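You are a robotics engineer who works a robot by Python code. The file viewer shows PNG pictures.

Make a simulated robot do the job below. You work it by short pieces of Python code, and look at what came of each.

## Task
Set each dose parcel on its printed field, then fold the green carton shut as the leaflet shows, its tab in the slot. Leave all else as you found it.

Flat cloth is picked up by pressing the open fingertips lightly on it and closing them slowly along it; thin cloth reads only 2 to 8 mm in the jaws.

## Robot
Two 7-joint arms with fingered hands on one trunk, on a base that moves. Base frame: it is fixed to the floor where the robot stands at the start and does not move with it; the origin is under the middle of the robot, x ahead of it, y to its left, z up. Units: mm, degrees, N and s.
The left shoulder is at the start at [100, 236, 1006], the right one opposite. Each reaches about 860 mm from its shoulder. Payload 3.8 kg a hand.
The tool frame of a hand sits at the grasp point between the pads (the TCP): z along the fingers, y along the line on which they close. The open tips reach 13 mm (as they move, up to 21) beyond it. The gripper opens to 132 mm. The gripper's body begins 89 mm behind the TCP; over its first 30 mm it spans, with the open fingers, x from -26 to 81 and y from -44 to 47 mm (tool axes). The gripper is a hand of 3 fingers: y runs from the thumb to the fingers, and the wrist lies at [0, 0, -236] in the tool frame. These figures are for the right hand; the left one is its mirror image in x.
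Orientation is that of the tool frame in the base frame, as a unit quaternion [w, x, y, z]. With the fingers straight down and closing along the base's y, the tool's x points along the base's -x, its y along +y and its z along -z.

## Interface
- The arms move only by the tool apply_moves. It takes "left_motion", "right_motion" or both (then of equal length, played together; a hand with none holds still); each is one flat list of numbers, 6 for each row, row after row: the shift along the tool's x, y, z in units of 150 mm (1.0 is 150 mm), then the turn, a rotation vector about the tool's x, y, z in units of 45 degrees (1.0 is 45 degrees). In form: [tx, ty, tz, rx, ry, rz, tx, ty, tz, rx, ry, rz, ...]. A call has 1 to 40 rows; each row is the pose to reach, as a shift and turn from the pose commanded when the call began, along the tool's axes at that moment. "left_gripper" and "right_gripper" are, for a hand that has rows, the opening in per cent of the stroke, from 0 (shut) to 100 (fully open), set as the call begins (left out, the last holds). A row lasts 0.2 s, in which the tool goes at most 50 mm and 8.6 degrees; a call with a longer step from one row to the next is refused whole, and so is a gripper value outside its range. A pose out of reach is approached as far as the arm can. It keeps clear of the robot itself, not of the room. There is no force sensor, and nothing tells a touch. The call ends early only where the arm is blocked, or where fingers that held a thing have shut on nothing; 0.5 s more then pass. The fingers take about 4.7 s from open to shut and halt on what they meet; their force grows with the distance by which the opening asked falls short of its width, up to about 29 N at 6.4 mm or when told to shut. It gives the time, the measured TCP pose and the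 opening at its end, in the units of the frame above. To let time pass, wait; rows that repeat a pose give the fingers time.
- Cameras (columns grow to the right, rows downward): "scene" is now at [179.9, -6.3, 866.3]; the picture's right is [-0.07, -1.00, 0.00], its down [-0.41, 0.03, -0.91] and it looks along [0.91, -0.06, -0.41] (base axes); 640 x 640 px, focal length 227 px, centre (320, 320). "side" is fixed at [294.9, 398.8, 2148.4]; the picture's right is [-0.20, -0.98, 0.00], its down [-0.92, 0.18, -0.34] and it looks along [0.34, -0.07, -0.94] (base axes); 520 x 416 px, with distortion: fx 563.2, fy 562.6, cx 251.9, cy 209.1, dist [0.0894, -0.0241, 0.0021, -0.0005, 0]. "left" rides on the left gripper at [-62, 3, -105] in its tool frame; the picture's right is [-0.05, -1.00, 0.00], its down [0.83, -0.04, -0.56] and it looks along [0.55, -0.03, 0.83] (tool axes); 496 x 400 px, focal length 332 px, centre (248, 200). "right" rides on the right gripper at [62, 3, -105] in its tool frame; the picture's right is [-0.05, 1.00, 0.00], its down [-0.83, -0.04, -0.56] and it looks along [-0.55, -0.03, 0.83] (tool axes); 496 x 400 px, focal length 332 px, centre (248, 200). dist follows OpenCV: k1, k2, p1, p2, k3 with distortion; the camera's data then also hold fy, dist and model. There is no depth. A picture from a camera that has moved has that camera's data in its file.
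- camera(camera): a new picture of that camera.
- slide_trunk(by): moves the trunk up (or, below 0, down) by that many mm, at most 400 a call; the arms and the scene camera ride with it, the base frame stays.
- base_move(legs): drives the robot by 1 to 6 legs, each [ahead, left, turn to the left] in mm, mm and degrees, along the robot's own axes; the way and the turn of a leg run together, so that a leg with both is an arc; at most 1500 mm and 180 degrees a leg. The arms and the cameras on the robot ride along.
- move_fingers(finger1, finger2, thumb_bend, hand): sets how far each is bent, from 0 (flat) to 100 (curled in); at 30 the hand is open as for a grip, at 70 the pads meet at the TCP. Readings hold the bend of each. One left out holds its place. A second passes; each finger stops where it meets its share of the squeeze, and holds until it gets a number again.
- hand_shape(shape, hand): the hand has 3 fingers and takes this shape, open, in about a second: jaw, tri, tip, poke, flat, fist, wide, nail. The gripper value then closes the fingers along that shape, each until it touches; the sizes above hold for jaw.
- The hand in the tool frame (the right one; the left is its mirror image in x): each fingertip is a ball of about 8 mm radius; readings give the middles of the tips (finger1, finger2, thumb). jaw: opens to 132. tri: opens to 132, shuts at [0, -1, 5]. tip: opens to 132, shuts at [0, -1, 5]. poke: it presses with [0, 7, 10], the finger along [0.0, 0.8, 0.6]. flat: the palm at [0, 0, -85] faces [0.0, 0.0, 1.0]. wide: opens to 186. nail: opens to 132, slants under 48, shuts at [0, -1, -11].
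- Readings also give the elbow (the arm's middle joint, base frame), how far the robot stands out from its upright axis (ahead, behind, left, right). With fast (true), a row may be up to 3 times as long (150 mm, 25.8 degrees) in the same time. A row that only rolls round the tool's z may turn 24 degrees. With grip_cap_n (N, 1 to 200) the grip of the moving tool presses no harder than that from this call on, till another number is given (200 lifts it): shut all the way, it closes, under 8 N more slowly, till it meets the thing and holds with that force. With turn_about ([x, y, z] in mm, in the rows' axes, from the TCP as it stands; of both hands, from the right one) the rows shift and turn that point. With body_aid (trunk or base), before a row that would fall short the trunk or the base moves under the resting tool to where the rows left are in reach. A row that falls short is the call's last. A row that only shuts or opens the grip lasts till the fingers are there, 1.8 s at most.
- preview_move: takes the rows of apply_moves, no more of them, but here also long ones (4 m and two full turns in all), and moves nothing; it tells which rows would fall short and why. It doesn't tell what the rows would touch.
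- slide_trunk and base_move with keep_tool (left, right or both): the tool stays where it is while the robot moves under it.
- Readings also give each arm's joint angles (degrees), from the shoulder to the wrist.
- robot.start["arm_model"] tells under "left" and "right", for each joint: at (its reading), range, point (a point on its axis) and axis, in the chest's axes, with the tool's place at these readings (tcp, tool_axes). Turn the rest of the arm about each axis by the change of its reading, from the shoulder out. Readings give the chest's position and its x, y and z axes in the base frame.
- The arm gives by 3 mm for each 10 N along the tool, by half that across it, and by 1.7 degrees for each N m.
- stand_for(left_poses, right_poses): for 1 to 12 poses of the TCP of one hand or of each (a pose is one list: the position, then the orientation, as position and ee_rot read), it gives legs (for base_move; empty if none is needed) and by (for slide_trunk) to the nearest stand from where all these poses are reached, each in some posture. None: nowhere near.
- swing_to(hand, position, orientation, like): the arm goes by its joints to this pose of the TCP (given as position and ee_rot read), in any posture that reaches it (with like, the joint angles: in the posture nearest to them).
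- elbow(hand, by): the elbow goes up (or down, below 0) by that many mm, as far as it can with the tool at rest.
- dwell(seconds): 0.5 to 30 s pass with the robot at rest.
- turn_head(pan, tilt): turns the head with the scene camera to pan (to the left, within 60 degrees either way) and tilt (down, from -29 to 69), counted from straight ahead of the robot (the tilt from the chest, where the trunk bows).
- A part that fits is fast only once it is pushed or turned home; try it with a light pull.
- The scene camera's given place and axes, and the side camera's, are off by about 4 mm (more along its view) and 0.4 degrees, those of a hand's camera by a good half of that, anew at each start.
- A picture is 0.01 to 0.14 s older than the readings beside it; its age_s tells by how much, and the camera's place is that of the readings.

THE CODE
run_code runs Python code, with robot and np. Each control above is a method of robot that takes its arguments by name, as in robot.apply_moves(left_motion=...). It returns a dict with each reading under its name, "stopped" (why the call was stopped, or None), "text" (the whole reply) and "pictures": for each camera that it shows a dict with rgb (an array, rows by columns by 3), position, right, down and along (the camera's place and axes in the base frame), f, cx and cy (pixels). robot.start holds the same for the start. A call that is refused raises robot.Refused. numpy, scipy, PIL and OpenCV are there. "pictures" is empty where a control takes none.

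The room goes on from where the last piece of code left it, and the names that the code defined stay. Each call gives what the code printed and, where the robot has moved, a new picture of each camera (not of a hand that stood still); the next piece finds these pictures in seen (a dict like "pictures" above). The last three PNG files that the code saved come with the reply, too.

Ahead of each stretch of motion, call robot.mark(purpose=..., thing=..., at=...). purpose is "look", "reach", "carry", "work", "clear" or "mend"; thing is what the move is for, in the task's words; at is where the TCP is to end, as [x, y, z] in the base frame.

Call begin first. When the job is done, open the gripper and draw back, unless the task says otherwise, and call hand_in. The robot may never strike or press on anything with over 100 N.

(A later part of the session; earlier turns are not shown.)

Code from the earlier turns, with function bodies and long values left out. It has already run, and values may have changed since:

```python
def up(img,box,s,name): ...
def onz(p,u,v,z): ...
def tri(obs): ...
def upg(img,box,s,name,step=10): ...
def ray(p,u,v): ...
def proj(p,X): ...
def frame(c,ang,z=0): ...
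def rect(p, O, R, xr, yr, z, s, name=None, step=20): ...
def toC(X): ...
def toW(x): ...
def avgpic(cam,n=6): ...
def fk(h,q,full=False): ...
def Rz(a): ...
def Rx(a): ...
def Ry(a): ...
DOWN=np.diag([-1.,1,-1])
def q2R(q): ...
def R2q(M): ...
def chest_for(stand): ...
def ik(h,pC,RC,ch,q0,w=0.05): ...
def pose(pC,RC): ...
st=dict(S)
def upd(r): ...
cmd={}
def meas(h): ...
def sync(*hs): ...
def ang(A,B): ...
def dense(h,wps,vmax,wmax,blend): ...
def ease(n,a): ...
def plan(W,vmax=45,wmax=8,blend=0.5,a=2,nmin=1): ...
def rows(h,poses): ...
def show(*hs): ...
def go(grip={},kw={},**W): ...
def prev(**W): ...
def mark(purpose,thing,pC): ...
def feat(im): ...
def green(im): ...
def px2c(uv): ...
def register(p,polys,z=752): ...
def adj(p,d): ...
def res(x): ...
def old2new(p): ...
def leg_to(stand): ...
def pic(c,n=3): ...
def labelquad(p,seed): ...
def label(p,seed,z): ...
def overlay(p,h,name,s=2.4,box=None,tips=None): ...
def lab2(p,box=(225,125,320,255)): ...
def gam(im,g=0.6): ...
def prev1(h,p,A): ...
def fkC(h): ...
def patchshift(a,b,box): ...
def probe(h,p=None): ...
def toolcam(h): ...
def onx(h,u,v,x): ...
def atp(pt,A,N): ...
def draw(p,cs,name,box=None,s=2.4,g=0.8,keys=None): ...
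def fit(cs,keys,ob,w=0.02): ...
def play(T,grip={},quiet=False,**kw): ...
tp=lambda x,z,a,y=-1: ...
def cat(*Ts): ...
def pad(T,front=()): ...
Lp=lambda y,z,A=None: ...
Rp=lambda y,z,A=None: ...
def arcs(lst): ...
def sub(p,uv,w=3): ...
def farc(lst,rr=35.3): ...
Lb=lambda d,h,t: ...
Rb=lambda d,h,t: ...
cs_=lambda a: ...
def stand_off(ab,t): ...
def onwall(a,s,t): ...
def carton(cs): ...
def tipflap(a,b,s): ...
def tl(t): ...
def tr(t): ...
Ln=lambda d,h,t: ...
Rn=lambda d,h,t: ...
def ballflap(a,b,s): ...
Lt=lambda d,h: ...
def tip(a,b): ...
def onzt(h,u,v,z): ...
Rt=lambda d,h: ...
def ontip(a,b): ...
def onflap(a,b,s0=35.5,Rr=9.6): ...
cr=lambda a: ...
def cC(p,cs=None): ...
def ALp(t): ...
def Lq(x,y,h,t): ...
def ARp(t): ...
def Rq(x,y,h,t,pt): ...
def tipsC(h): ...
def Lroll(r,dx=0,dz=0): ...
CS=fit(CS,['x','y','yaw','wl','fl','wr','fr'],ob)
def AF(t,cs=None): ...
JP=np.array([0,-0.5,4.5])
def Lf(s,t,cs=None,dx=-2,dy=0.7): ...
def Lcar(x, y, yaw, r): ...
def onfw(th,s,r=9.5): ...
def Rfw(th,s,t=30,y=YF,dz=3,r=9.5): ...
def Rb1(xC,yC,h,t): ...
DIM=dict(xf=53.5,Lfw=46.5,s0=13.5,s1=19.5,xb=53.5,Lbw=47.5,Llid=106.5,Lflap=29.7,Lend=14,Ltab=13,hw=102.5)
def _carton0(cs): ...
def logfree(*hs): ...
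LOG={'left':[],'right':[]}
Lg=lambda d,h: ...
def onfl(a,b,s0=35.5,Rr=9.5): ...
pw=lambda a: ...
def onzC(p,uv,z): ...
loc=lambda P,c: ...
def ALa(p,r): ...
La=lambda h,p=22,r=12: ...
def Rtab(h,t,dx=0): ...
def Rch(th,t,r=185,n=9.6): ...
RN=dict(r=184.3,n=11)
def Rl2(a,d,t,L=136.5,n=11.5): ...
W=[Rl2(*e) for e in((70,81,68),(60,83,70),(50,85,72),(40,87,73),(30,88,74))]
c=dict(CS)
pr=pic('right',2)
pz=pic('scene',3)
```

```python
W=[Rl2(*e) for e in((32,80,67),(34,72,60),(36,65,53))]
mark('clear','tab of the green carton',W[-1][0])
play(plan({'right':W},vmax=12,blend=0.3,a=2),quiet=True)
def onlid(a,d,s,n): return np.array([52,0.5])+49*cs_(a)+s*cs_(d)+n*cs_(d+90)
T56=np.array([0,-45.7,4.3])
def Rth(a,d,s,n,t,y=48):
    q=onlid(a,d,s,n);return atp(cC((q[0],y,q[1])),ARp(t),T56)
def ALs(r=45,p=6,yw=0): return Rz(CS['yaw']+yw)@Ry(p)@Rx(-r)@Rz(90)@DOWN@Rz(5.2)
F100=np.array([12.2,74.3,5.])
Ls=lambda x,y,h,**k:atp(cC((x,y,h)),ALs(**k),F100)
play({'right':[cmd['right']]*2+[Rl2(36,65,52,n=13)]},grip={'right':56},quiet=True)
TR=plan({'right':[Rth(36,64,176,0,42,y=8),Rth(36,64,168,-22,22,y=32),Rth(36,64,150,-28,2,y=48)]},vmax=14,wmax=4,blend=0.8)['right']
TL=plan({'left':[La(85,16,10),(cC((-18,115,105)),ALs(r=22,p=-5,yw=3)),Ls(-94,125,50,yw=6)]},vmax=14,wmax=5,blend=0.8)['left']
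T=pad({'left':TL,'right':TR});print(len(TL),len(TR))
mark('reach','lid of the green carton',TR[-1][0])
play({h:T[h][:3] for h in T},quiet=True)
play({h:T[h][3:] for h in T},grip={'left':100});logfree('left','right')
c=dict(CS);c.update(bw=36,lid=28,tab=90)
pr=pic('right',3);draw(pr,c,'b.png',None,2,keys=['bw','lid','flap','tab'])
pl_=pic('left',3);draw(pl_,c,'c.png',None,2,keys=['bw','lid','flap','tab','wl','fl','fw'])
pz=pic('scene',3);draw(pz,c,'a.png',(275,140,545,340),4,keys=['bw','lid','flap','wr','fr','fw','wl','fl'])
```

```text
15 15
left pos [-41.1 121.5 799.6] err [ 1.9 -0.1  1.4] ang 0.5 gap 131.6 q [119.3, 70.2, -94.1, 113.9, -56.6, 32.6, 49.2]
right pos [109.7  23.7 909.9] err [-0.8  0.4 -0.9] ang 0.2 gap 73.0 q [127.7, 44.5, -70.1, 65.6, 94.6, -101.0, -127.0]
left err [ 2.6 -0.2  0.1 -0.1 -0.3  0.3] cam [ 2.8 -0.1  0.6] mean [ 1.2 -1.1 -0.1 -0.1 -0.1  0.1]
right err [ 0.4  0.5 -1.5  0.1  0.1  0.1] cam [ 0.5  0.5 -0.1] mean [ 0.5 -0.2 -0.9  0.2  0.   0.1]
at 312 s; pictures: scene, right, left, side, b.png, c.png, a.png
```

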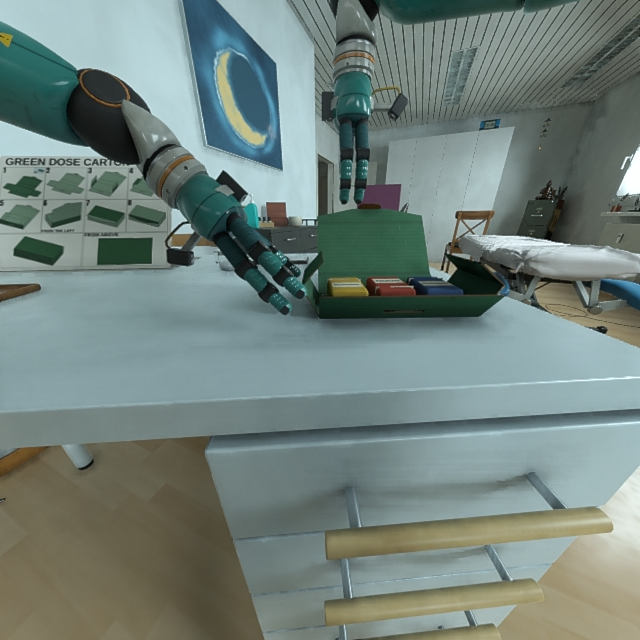

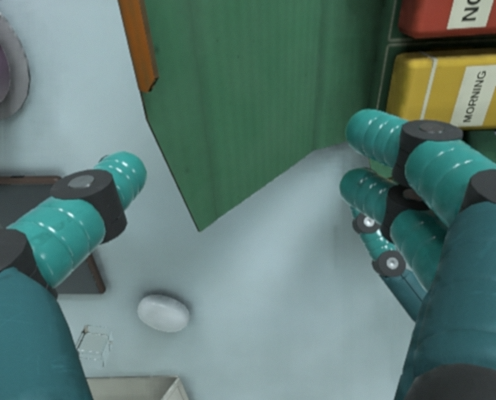

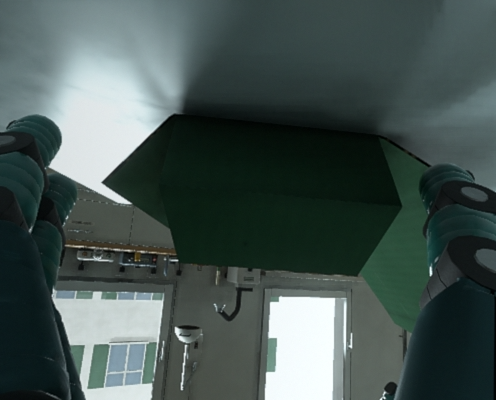

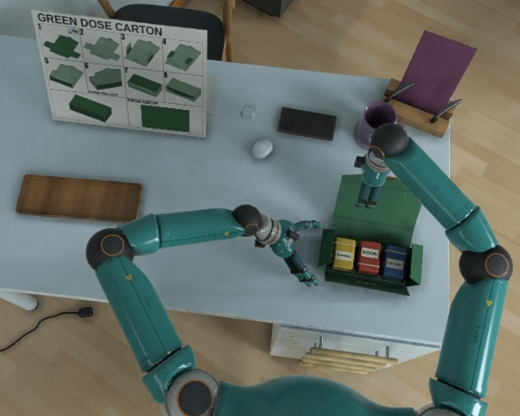

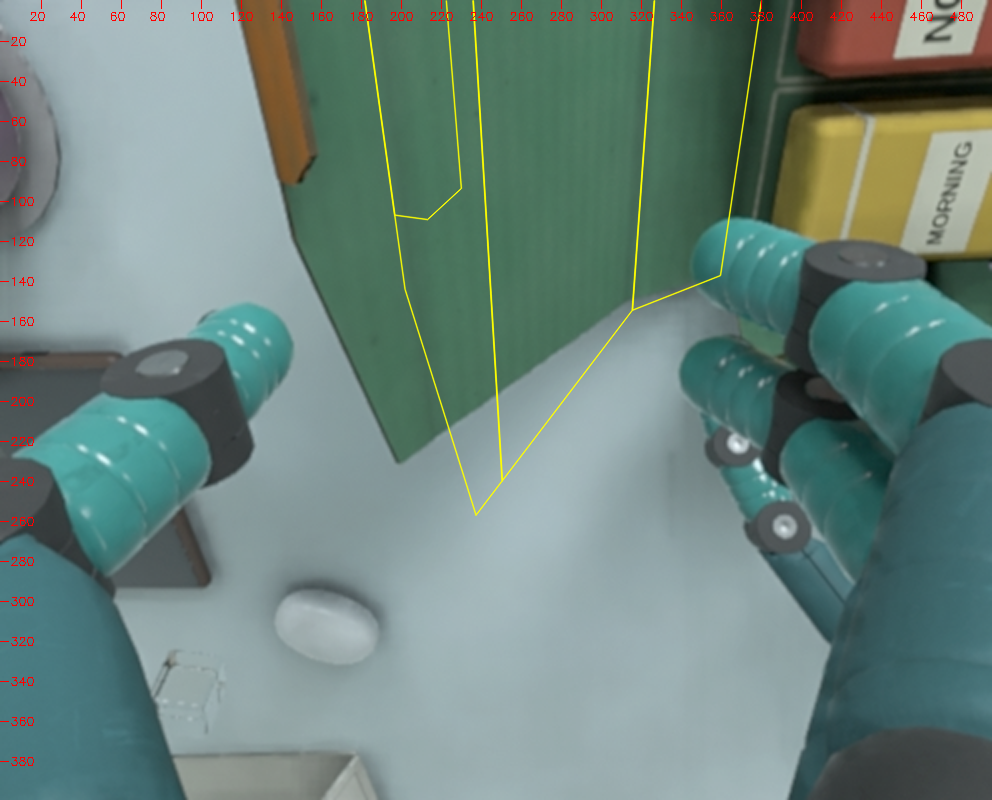

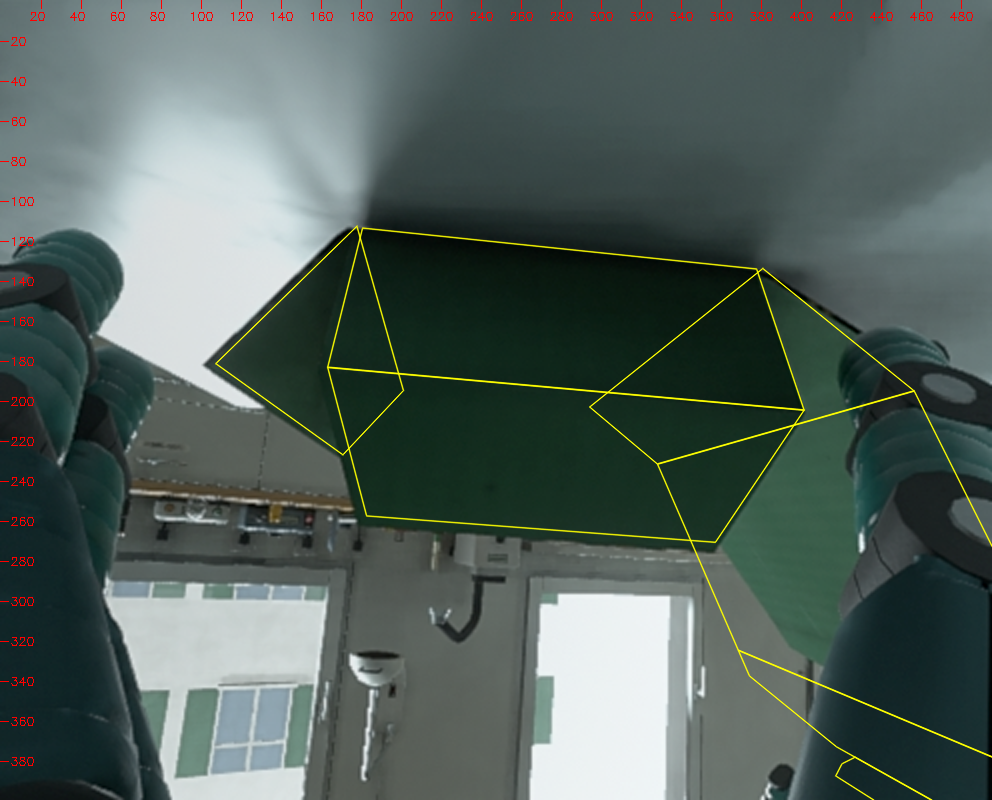

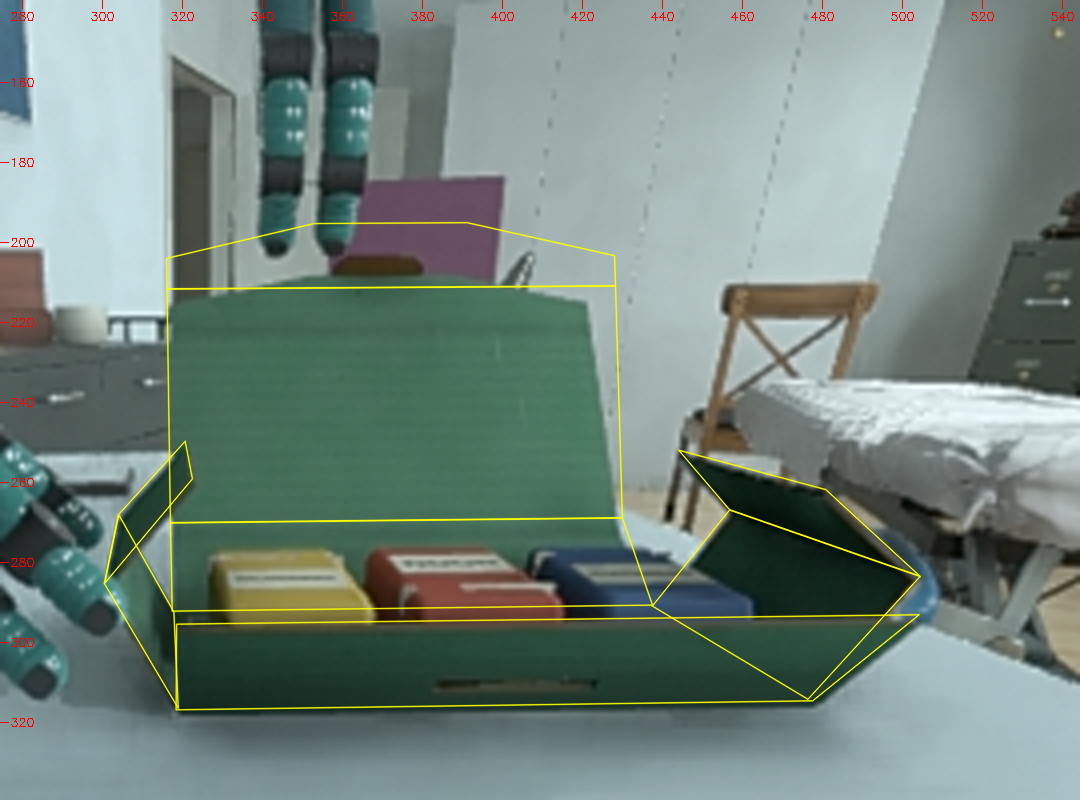

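```python
ps=pic('side',10);pr=pic('right',5);pz=pic('scene',6)
upg(gam(ps['rgb'],0.7),(312,220,428,300),9,'a.png',10)
upg(gam(pr['rgb'],0.8),(100,0,220,130),7,'b.png',10)
upg(gam(pz['rgb'],0.8),(305,190,445,290),8,'c.png',10)
```

```text
at 312 s; pictures: a.png, b.png, c.png
```

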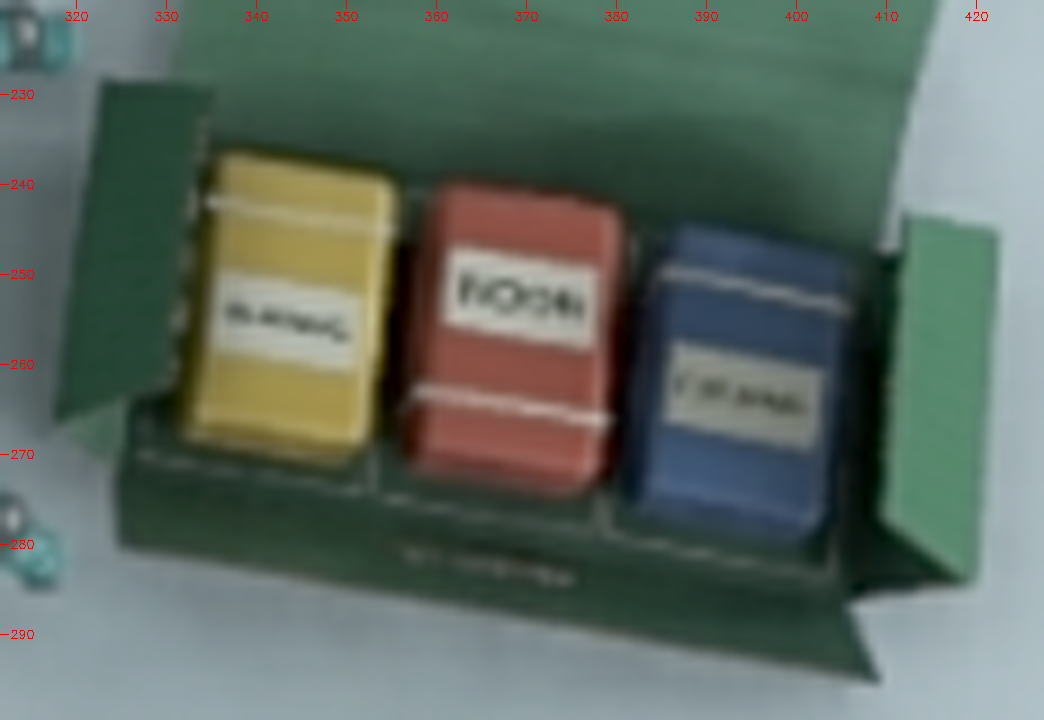

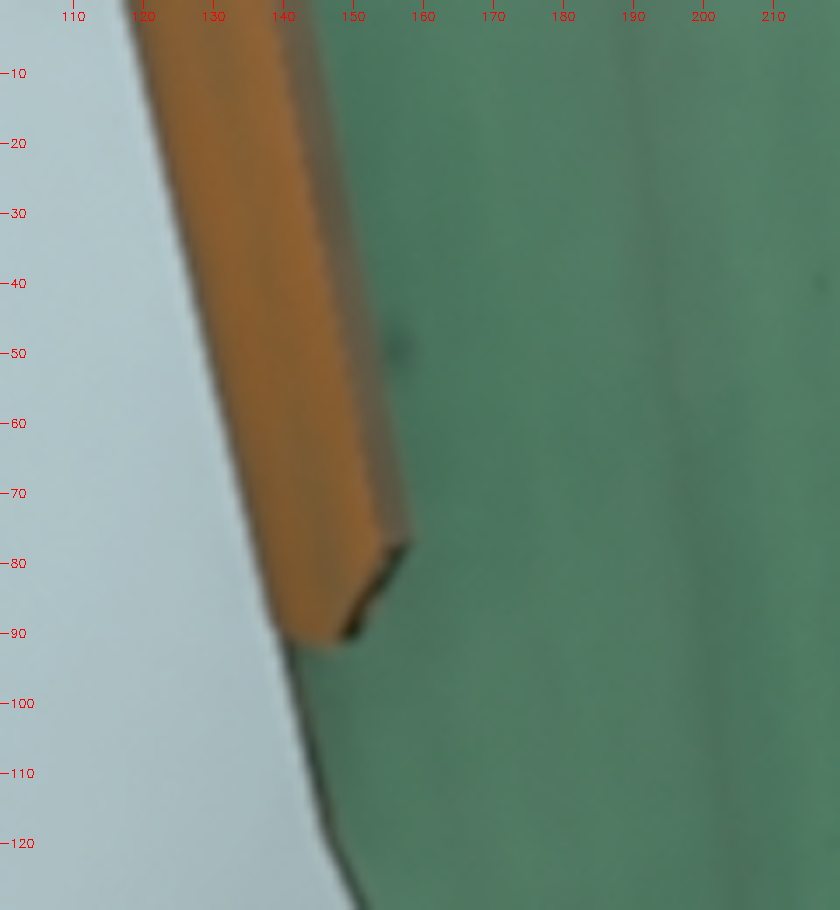

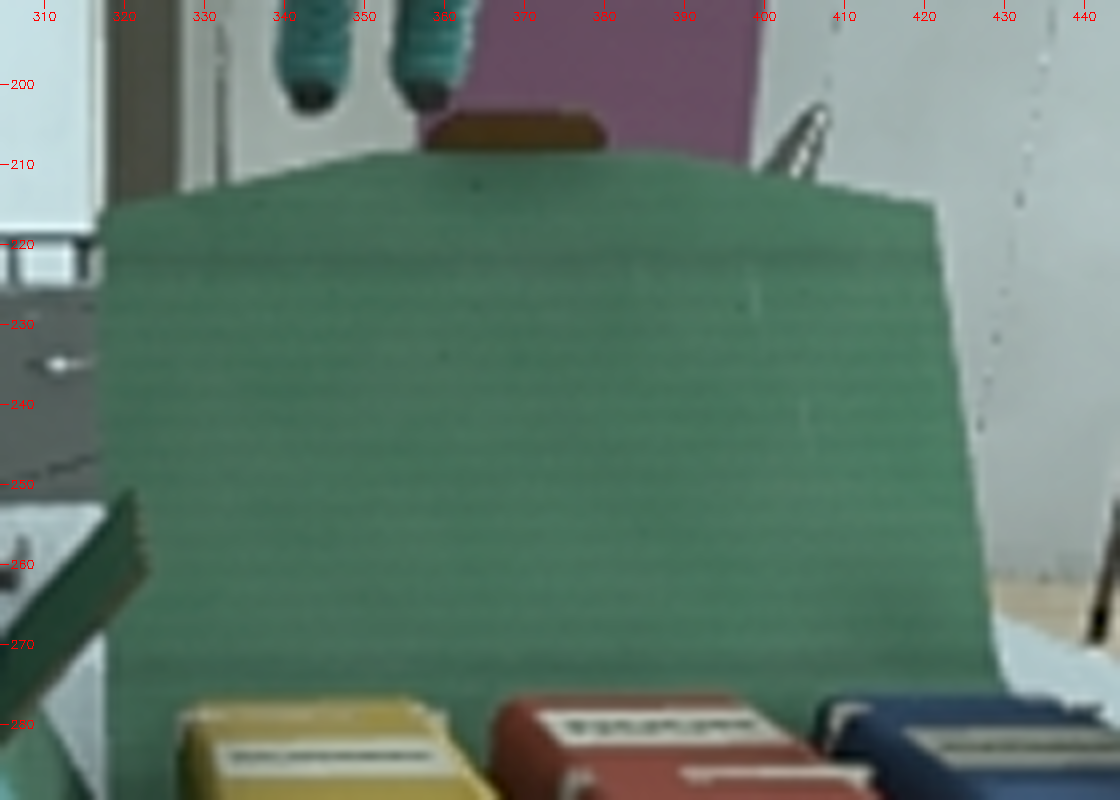

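```python
c=dict(CS);c.update(DIM);c.update(bw=30,lid=22,tab=90,flap=0)
ob=[(pr,'flap',4,(198.5,230.5)),(pr,'flap',3,(147,119)),(pr,'tab',5,(140.3,89.5)),(pr,'tab',3,(156.3,77)),(pr,'lid',3,(314,150.5)),
(pz,'flap',1,(421.3,215.2)),(pz,'flap',4,(316.5,216)),(pz,'tab',2,(378,203.4)),(pz,'tab',3,(360.5,203.6)),(pz,'tab',0,(380,208.3)),(pz,'tab',5,(357.3,208.5)),(pz,'lid',0,(428.8,272.5)),(pz,'fl',2,(320.7,251)),
(pz,'fw',0,(477.5,315.3)),(pz,'fw',3,(318.7,317.3)),(pz,'fw',1,(504,293.5)),(pz,'fr',2,(444,252.3))]
c=fit(c,['x','y','yaw','bw','lid','flap','tab','fw','Lbw','Llid'],ob,w=0.15)
print(proj(pz,toW(carton(c)['flap'][[0,5]])))
draw(pr,c,'b.png',None,2,keys=['bw','lid','flap','tab','topY','frontY'])
```

```text
{'x': -28.4, 'y': -19.1, 'yaw': -2.6, 'flap': -2.2, 'tab': 88.8, 'wr': 60, 'fr': 81, 'wl': 62, 'fl': 70.5, 'roll': 0, 'fw': 53.0, 'xf': 52, 'Lfw': 47.4, 's0': 13.4, 's1': 19, 'xb': 52, 'Lbw': 45.9, 'Llid': 106.6, 'Lflap': 29.7, 'Lend': 14, 'Ltab': 13, 'hw': 102.2, 'bw': 29.7, 'lid': 22.3} rms 0.62
[[422.5 221.3]
 [316.6 222.1]]
at 312 s; pictures: b.png
```

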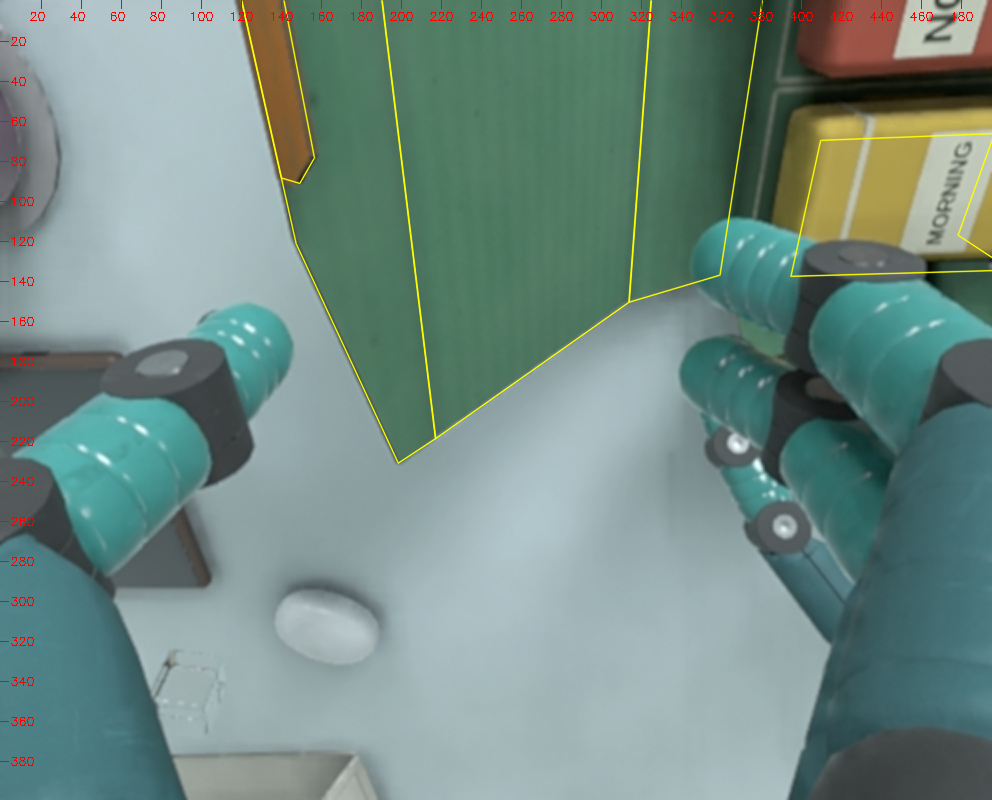

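```python
DIM.update(xb=52.5,Lbw=48);CS.update(x=-28.4,y=-19.1,yaw=-2.5,tab=89)
def onlid(a,d,s,n): return np.array([52.5,0.5])+48*cs_(a)+s*cs_(d)+n*cs_(d+90)
LP=[(30,52,140,-17,-5),(30,52,120,-12,-8),(42,68,102,-9.5,-12),(54,86,82,-9,-12),(65,105,72,-9,-12),(74,124,68.5,-9,-12)]
W=[Rth(*e) for e in LP]
mark('work','back wall and lid of the green carton',W[-1][0])
play(plan({'right':W},vmax=11,wmax=3,blend=0.5,a=3));logfree('right')
c=dict(CS);c.update(bw=74,lid=50)
pl_=pic('left',3);draw(pl_,c,'c.png',None,2,keys=['bw','lid','flap','tab','wl','fl','fw'])
pz=pic('scene',3);draw(pz,c,'a.png',(275,140,545,340),4,keys=['bw','lid','flap','wr','fr','fw','wl','fl'])
```

```text
right pos [-32.5  30.  877.6] err [ 2.7  0.8 -0.9] ang 0.3 gap 73.5 q [124.1, 54.0, -71.6, 94.4, 111.3, -99.8, -106.5]
right err [ 2.5  0.6 -1.9 -0.1 -0.3  0.1] cam [ 2.1  0.1 -1.7] mean [ 1.1  0.1 -1.2  0.1 -0.1  0.1]
at 316 s; pictures: scene, right, side, c.png, a.png
```

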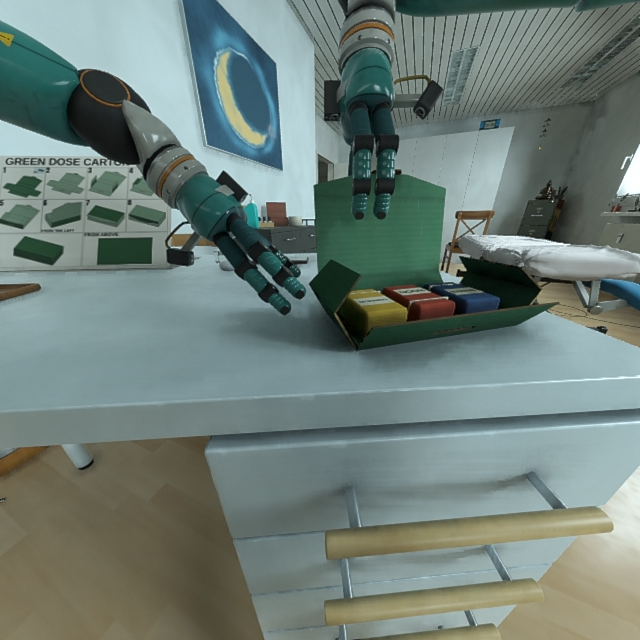

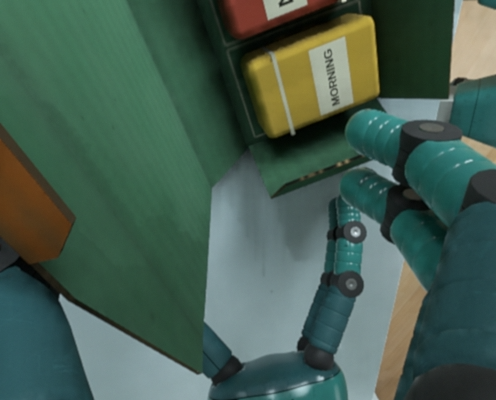

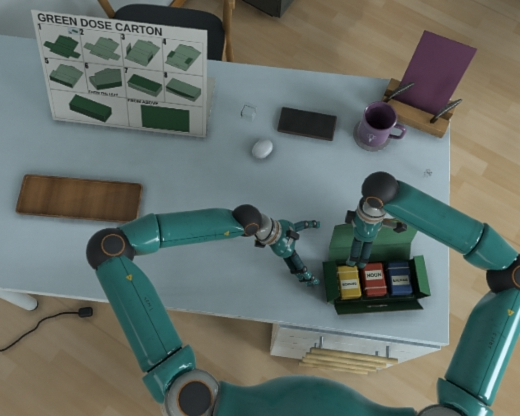

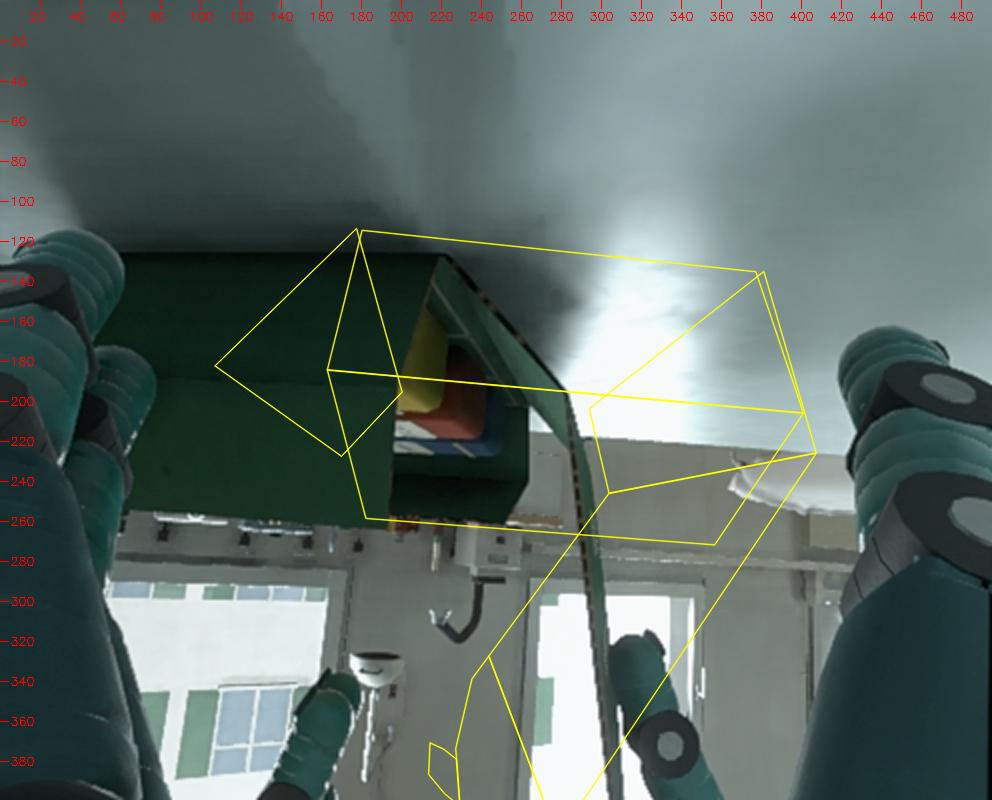

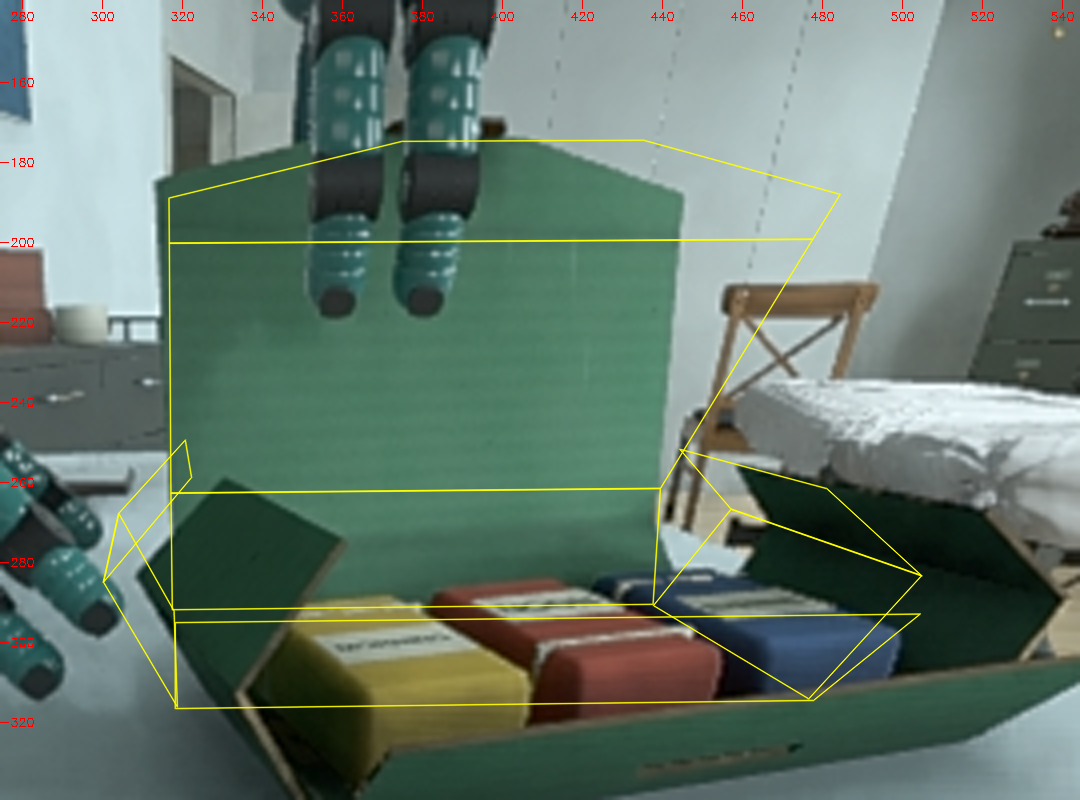

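```python
ps=pic('side',6);pr=pic('right',3);pz=pic('scene',4)
c=dict(CS);c.update(x=-90,y=-45,yaw=11,bw=46,lid=35)
ob=[(pz,'fw',3,(357,348)),(pz,'fw',0,(519,323.5)),(pz,'fw',1,(559,302.5)),(pz,'flap',4,(313.3,185)),(pz,'flap',1,(445.3,188)),(pz,'fl',1,(360.5,274.5)),(pz,'fl',2,(330,259)),(pz,'wl',1,(333.5,313)),(pz,'wl',2,(308.5,283.5)),(pz,'wr',1,(540.5,288.5)),(pz,'fr',2,(458.5,256)),
(pr,'lid',3,(213,187)),(pr,'bw',3,(250,147)),(pr,'flap',4,(203,373)),(pl_,'bw',3,(222,127)),(pl_,'lid',3,(284,196))]
CS=fit(c,['x','y','yaw','bw','lid','wl','fl'],ob)
tb=cmd['right'][0]+cmd['right'][1]@T56;q=Rz(-CS['yaw'])@(tb-cC((0,0,0)));d=CS['bw']+CS['lid'];v=q[[0,2]]-onlid(CS['bw'],d,0,0);print(q,v@cs_(d),v@cs_(d+90),tip(CS['wl'],CS['fl']))
draw(pr,CS,'b.png',None,2,keys=['bw','lid','flap','tab','topY','frontY']);draw(ps,CS,'a.png',(290,200,450,330),6)
```

```text
{'x': -83.2, 'y': -36.9, 'yaw': 12.5, 'flap': 0, 'tab': 89, 'wr': 60, 'fr': 81, 'wl': 57.8, 'fl': 73.3, 'roll': 0, 'fw': 53, 'bw': 46.1, 'lid': 35.5} rms 1.51
[103.5  42.9 108.5] 75.17328642970342 -6.783365302041411 [-0.6 70.6]
at 316 s; pictures: b.png, a.png
```

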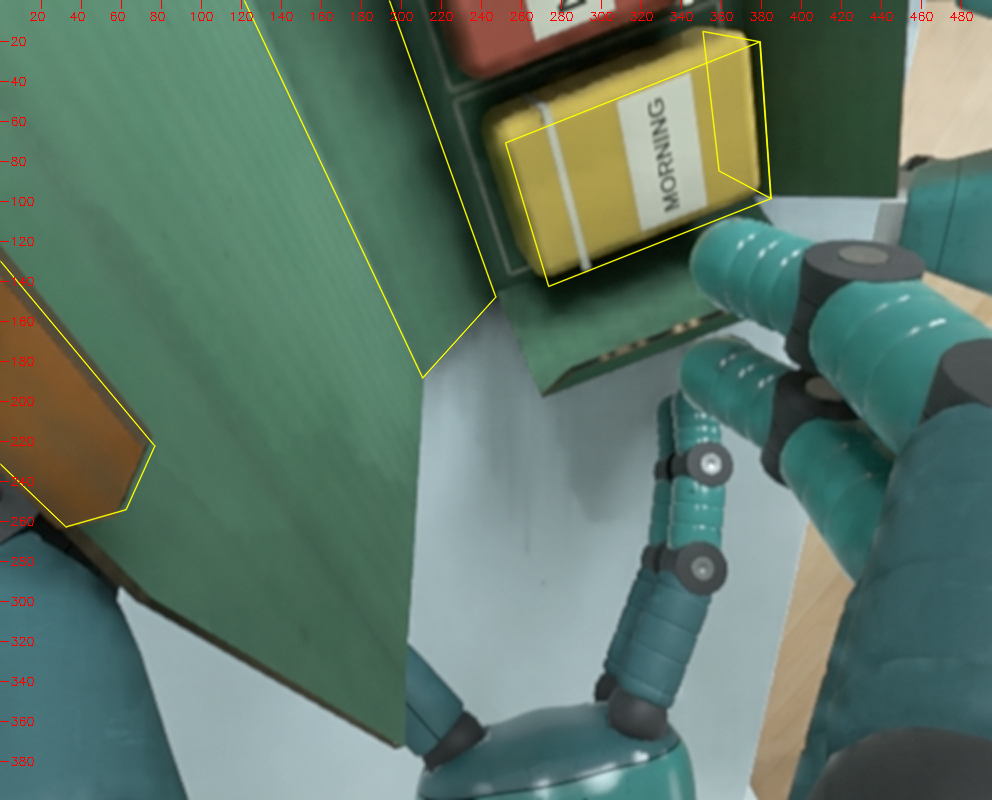

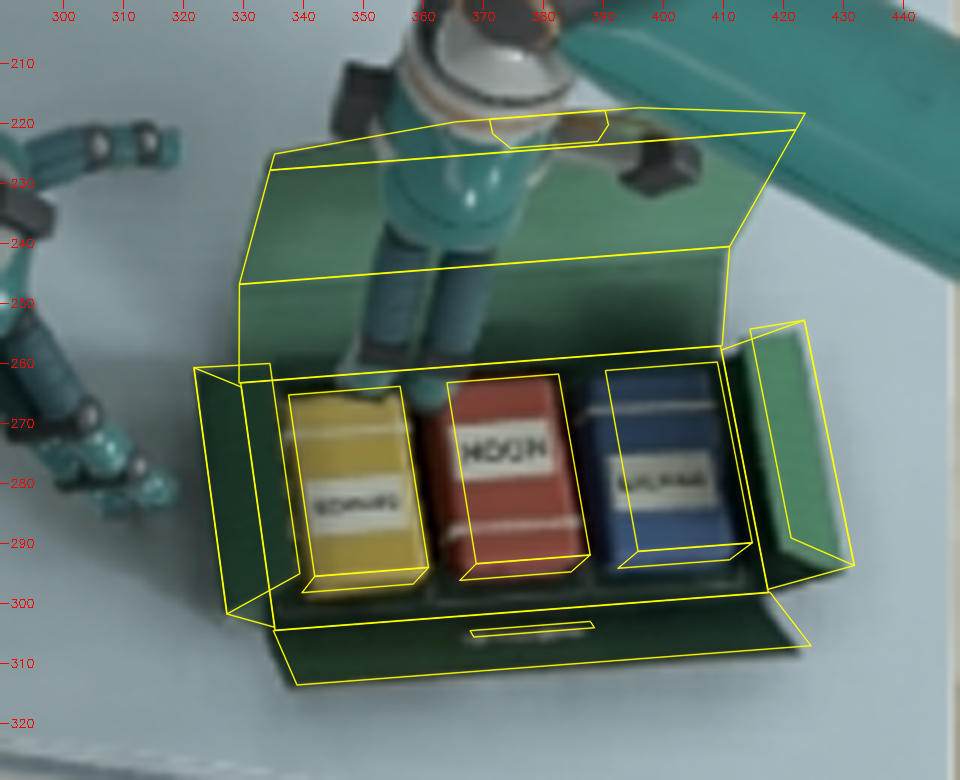

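```python
CS.update(wl=62,fl=70.5)
YL,SL=50,72
def Rpin(a,d,t,cs=None,s=None):
    cs=cs or CS;q=onlid(a,d,s or SL,0);return atp(cC((q[0],YL,q[1]),cs),Rz(cs['yaw'])@Ry(-t)@Rz(90)@DOWN,JP)
cmd['right']=(cmd['right'][0]+[1.2,0.1,-1.2],cmd['right'][1]);LOG['right']=[]
P_=Rpin(45,80,-5)
mark('mend','lid of the green carton',P_[0])
play(plan({'right':[P_]},vmax=5,nmin=12,a=1),grip={'right':0},grip_cap_n=12);logfree('right')
print(st['right_fingertips'])
pl_=pic('left',3);draw(pl_,CS,'c.png',None,2,keys=['bw','lid','flap','tab','wl','fl','fw'])
```

```text
right pos [  0.7  31.6 866.2] err [-1.8 -1.7  0. ] ang 0.3 gap 1.0 q [123.4, 51.7, -71.5, 91.8, 102.9, -99.2, -123.0]
right err [-0.4 -1.2 -1.1 -0.1  0.3 -0.1] cam [ 0.1 -0.9 -1. ] mean [-0.4 -1.2 -1.1 -0.1  0.3 -0.1]
[[11.2, 9.0, 4.7], [-11.8, 8.9, 5.0], [-0.2, -11.3, 3.6]]
at 319 s; pictures: scene, right, side, c.png
```

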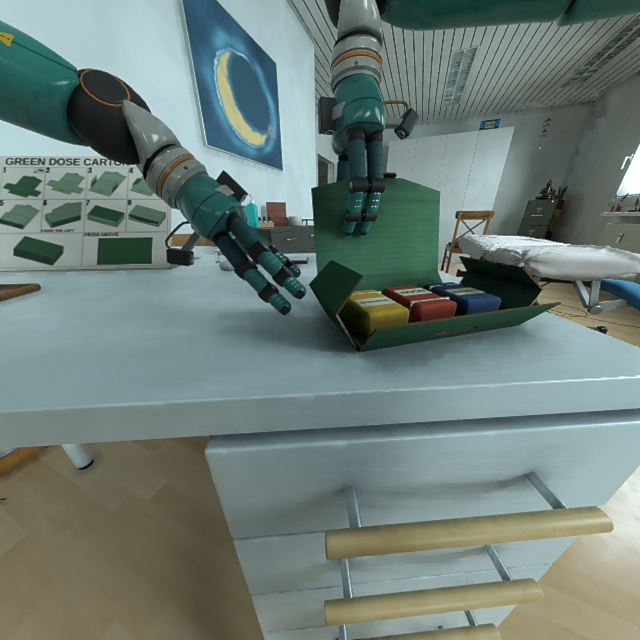

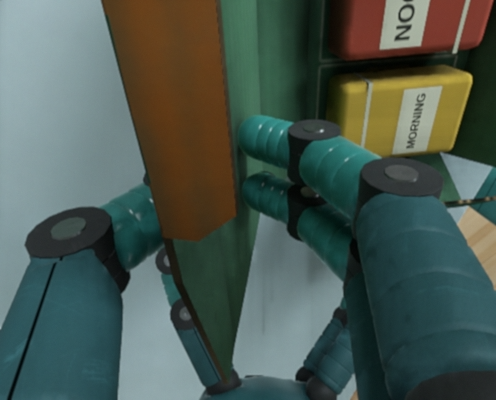

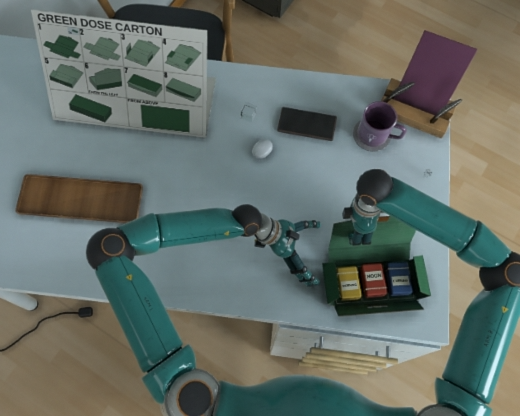

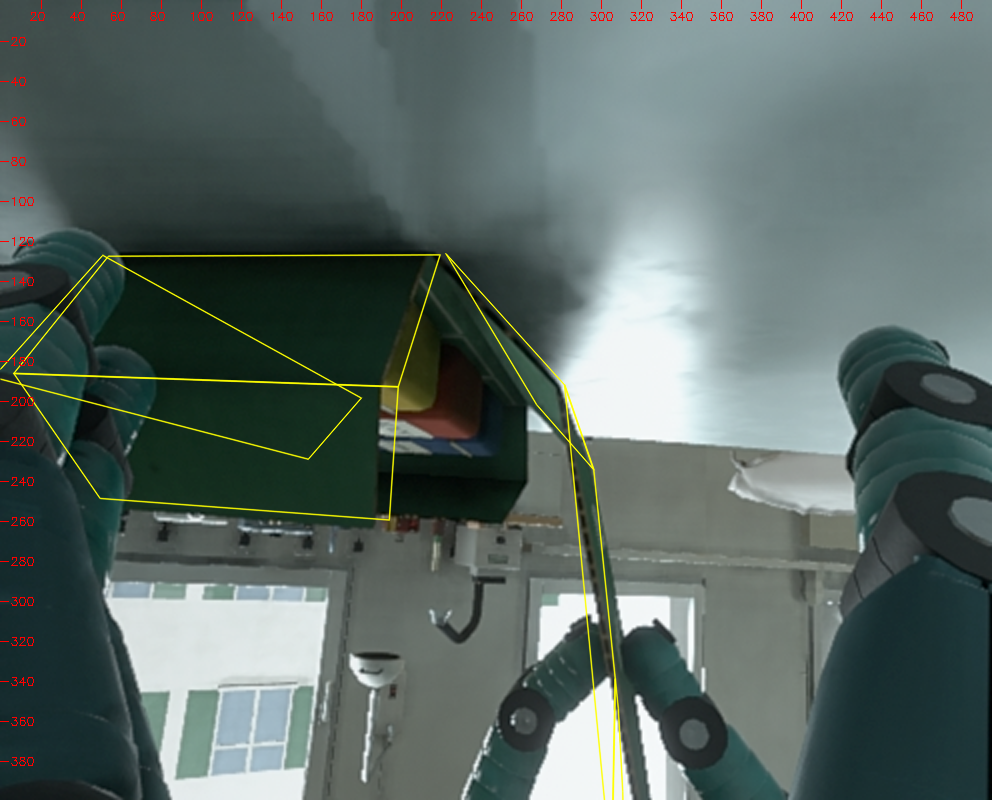

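```python
C0=dict(CS);C1=dict(CS);C1.update(x=-8,y=-12,yaw=0)
def mix(f):
    c=dict(C0);c.update({k:C0[k]+f*(C1[k]-C0[k]) for k in('x','y','yaw')});return c
W=[Rpin(45,81,8,mix(0)),Rpin(44,88,22,mix(0.08)),Rpin(43,98,34,mix(0.35)),Rpin(43,108,44,mix(0.7)),Rpin(44,116,52,mix(1))]
CS=dict(C1)
PLs=Ls(-94,135,50,yw=6)
mark('mend','green carton',W[-1][0])
TR=[cmd['right']]+plan({'right':W},vmax=9,wmax=5,blend=0.7,a=3)['right']
TL=plan({'left':[PLs]},vmax=6)['left']
play(pad({'left':TL,'right':TR}));logfree('left','right');print(st['right_fingertips'])
c=dict(CS);c.update(bw=44,lid=72)
pl_=pic('left',3);draw(pl_,c,'c.png',None,2,keys=['bw','lid','flap','tab','wl','fl','fw'])
pz=pic('scene',3);draw(pz,c,'a.png',(275,140,545,340),4,keys=['bw','lid','flap','wr','fr','fw','wl','fl'])
```

```text
left pos [-28.  137.5 799.3] err [ 0.5 -0.6  1.1] ang 0.3 gap 131.6 q [119.0, 72.2, -93.9, 112.5, -54.8, 33.7, 47.6]
right pos [ 41.8  38.  857.1] err [-1.8  0.  -0.1] ang 0.4 gap 0.7 q [119.2, 56.5, -81.2, 129.9, 40.7, -93.3, -77.4]
left err [ 1.6 -0.   0.6  0.1  0.1  0.3] cam [ 1.6  0.3 -0.2] mean [ 1.3 -0.7  0.2 -0.  -0.1  0.2]
right err [-0.6  0.1 -0.   0.   0.3 -0.2] cam [-0.2  0.5 -0.3] mean [-0.5 -0.6 -0.6 -0.   0.3 -0.2]
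[[12.1, 6.6, 3.6], [-12.0, 6.2, 3.7], [0.3, -8.8, 4.4]]
at 323 s; pictures: scene, right, left, side, c.png, a.png
```

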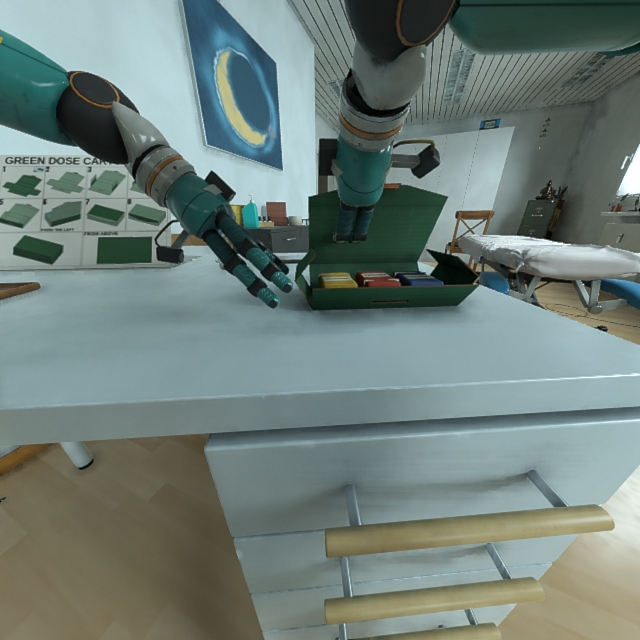

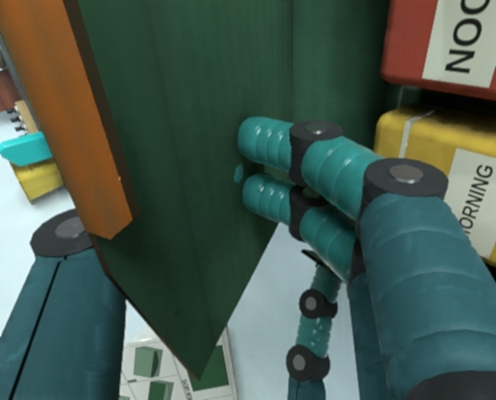

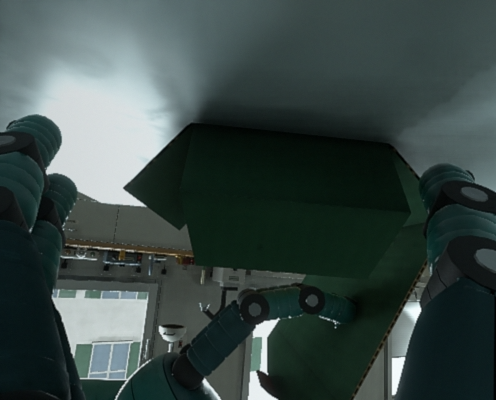

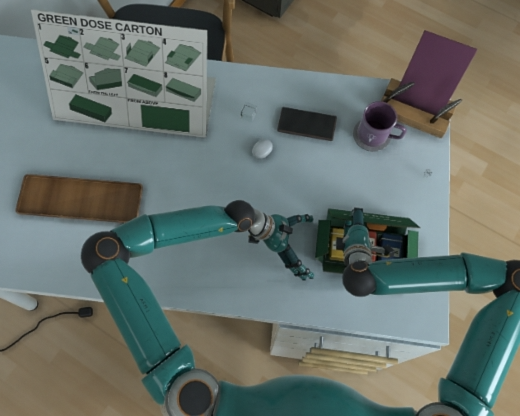

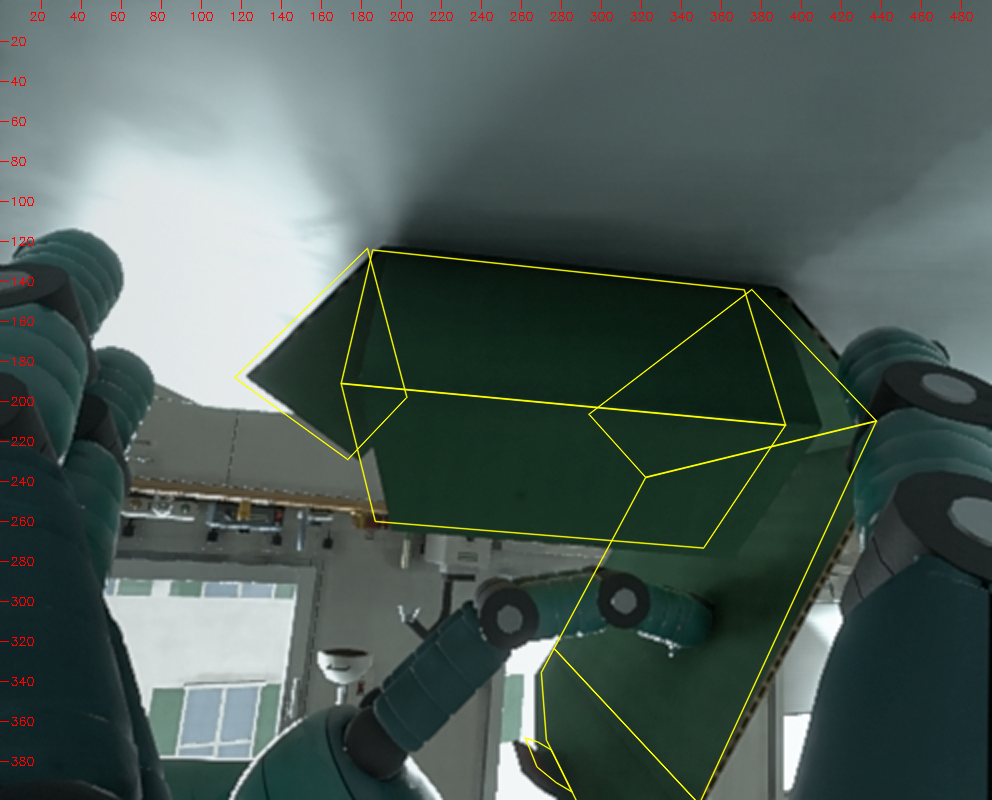

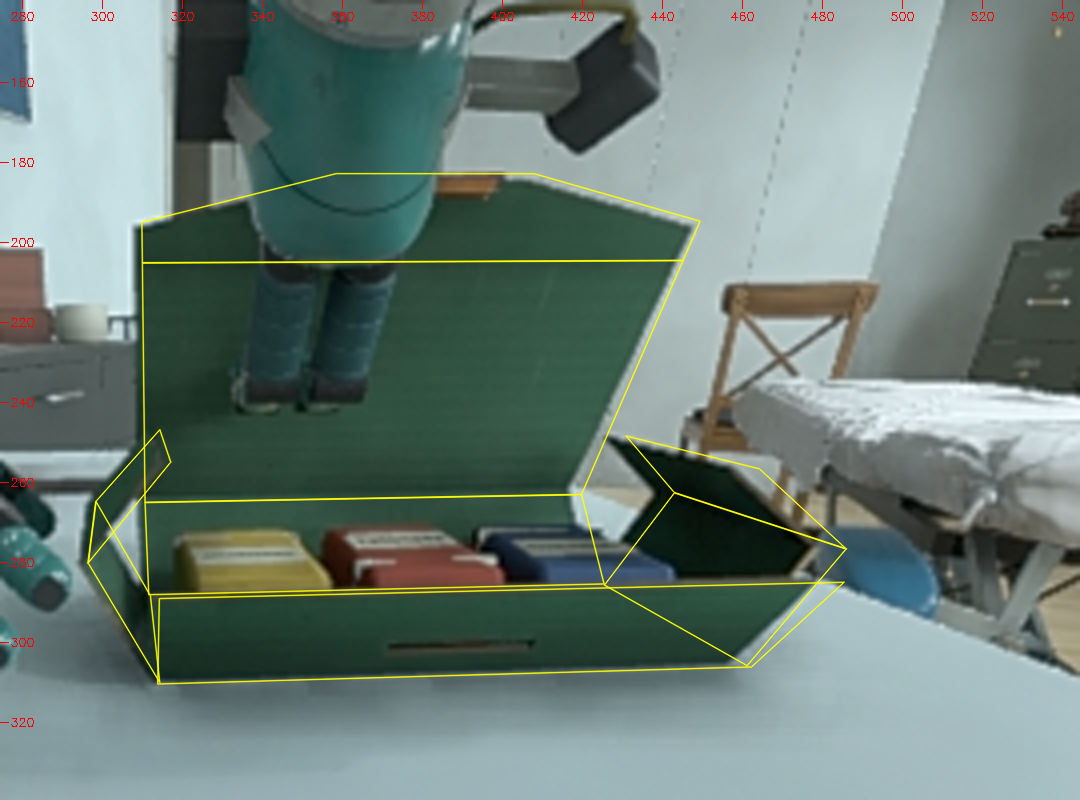

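```python
pz=pic('scene',8);pr=pic('right',3)
upg(gam(pz['rgb'],0.6),(285,235,335,320),11,'a.png',5)
upg(gam(pz['rgb'],0.6),(405,235,490,315),11,'b.png',5)
```

```text
at 323 s; pictures: a.png, b.png
```

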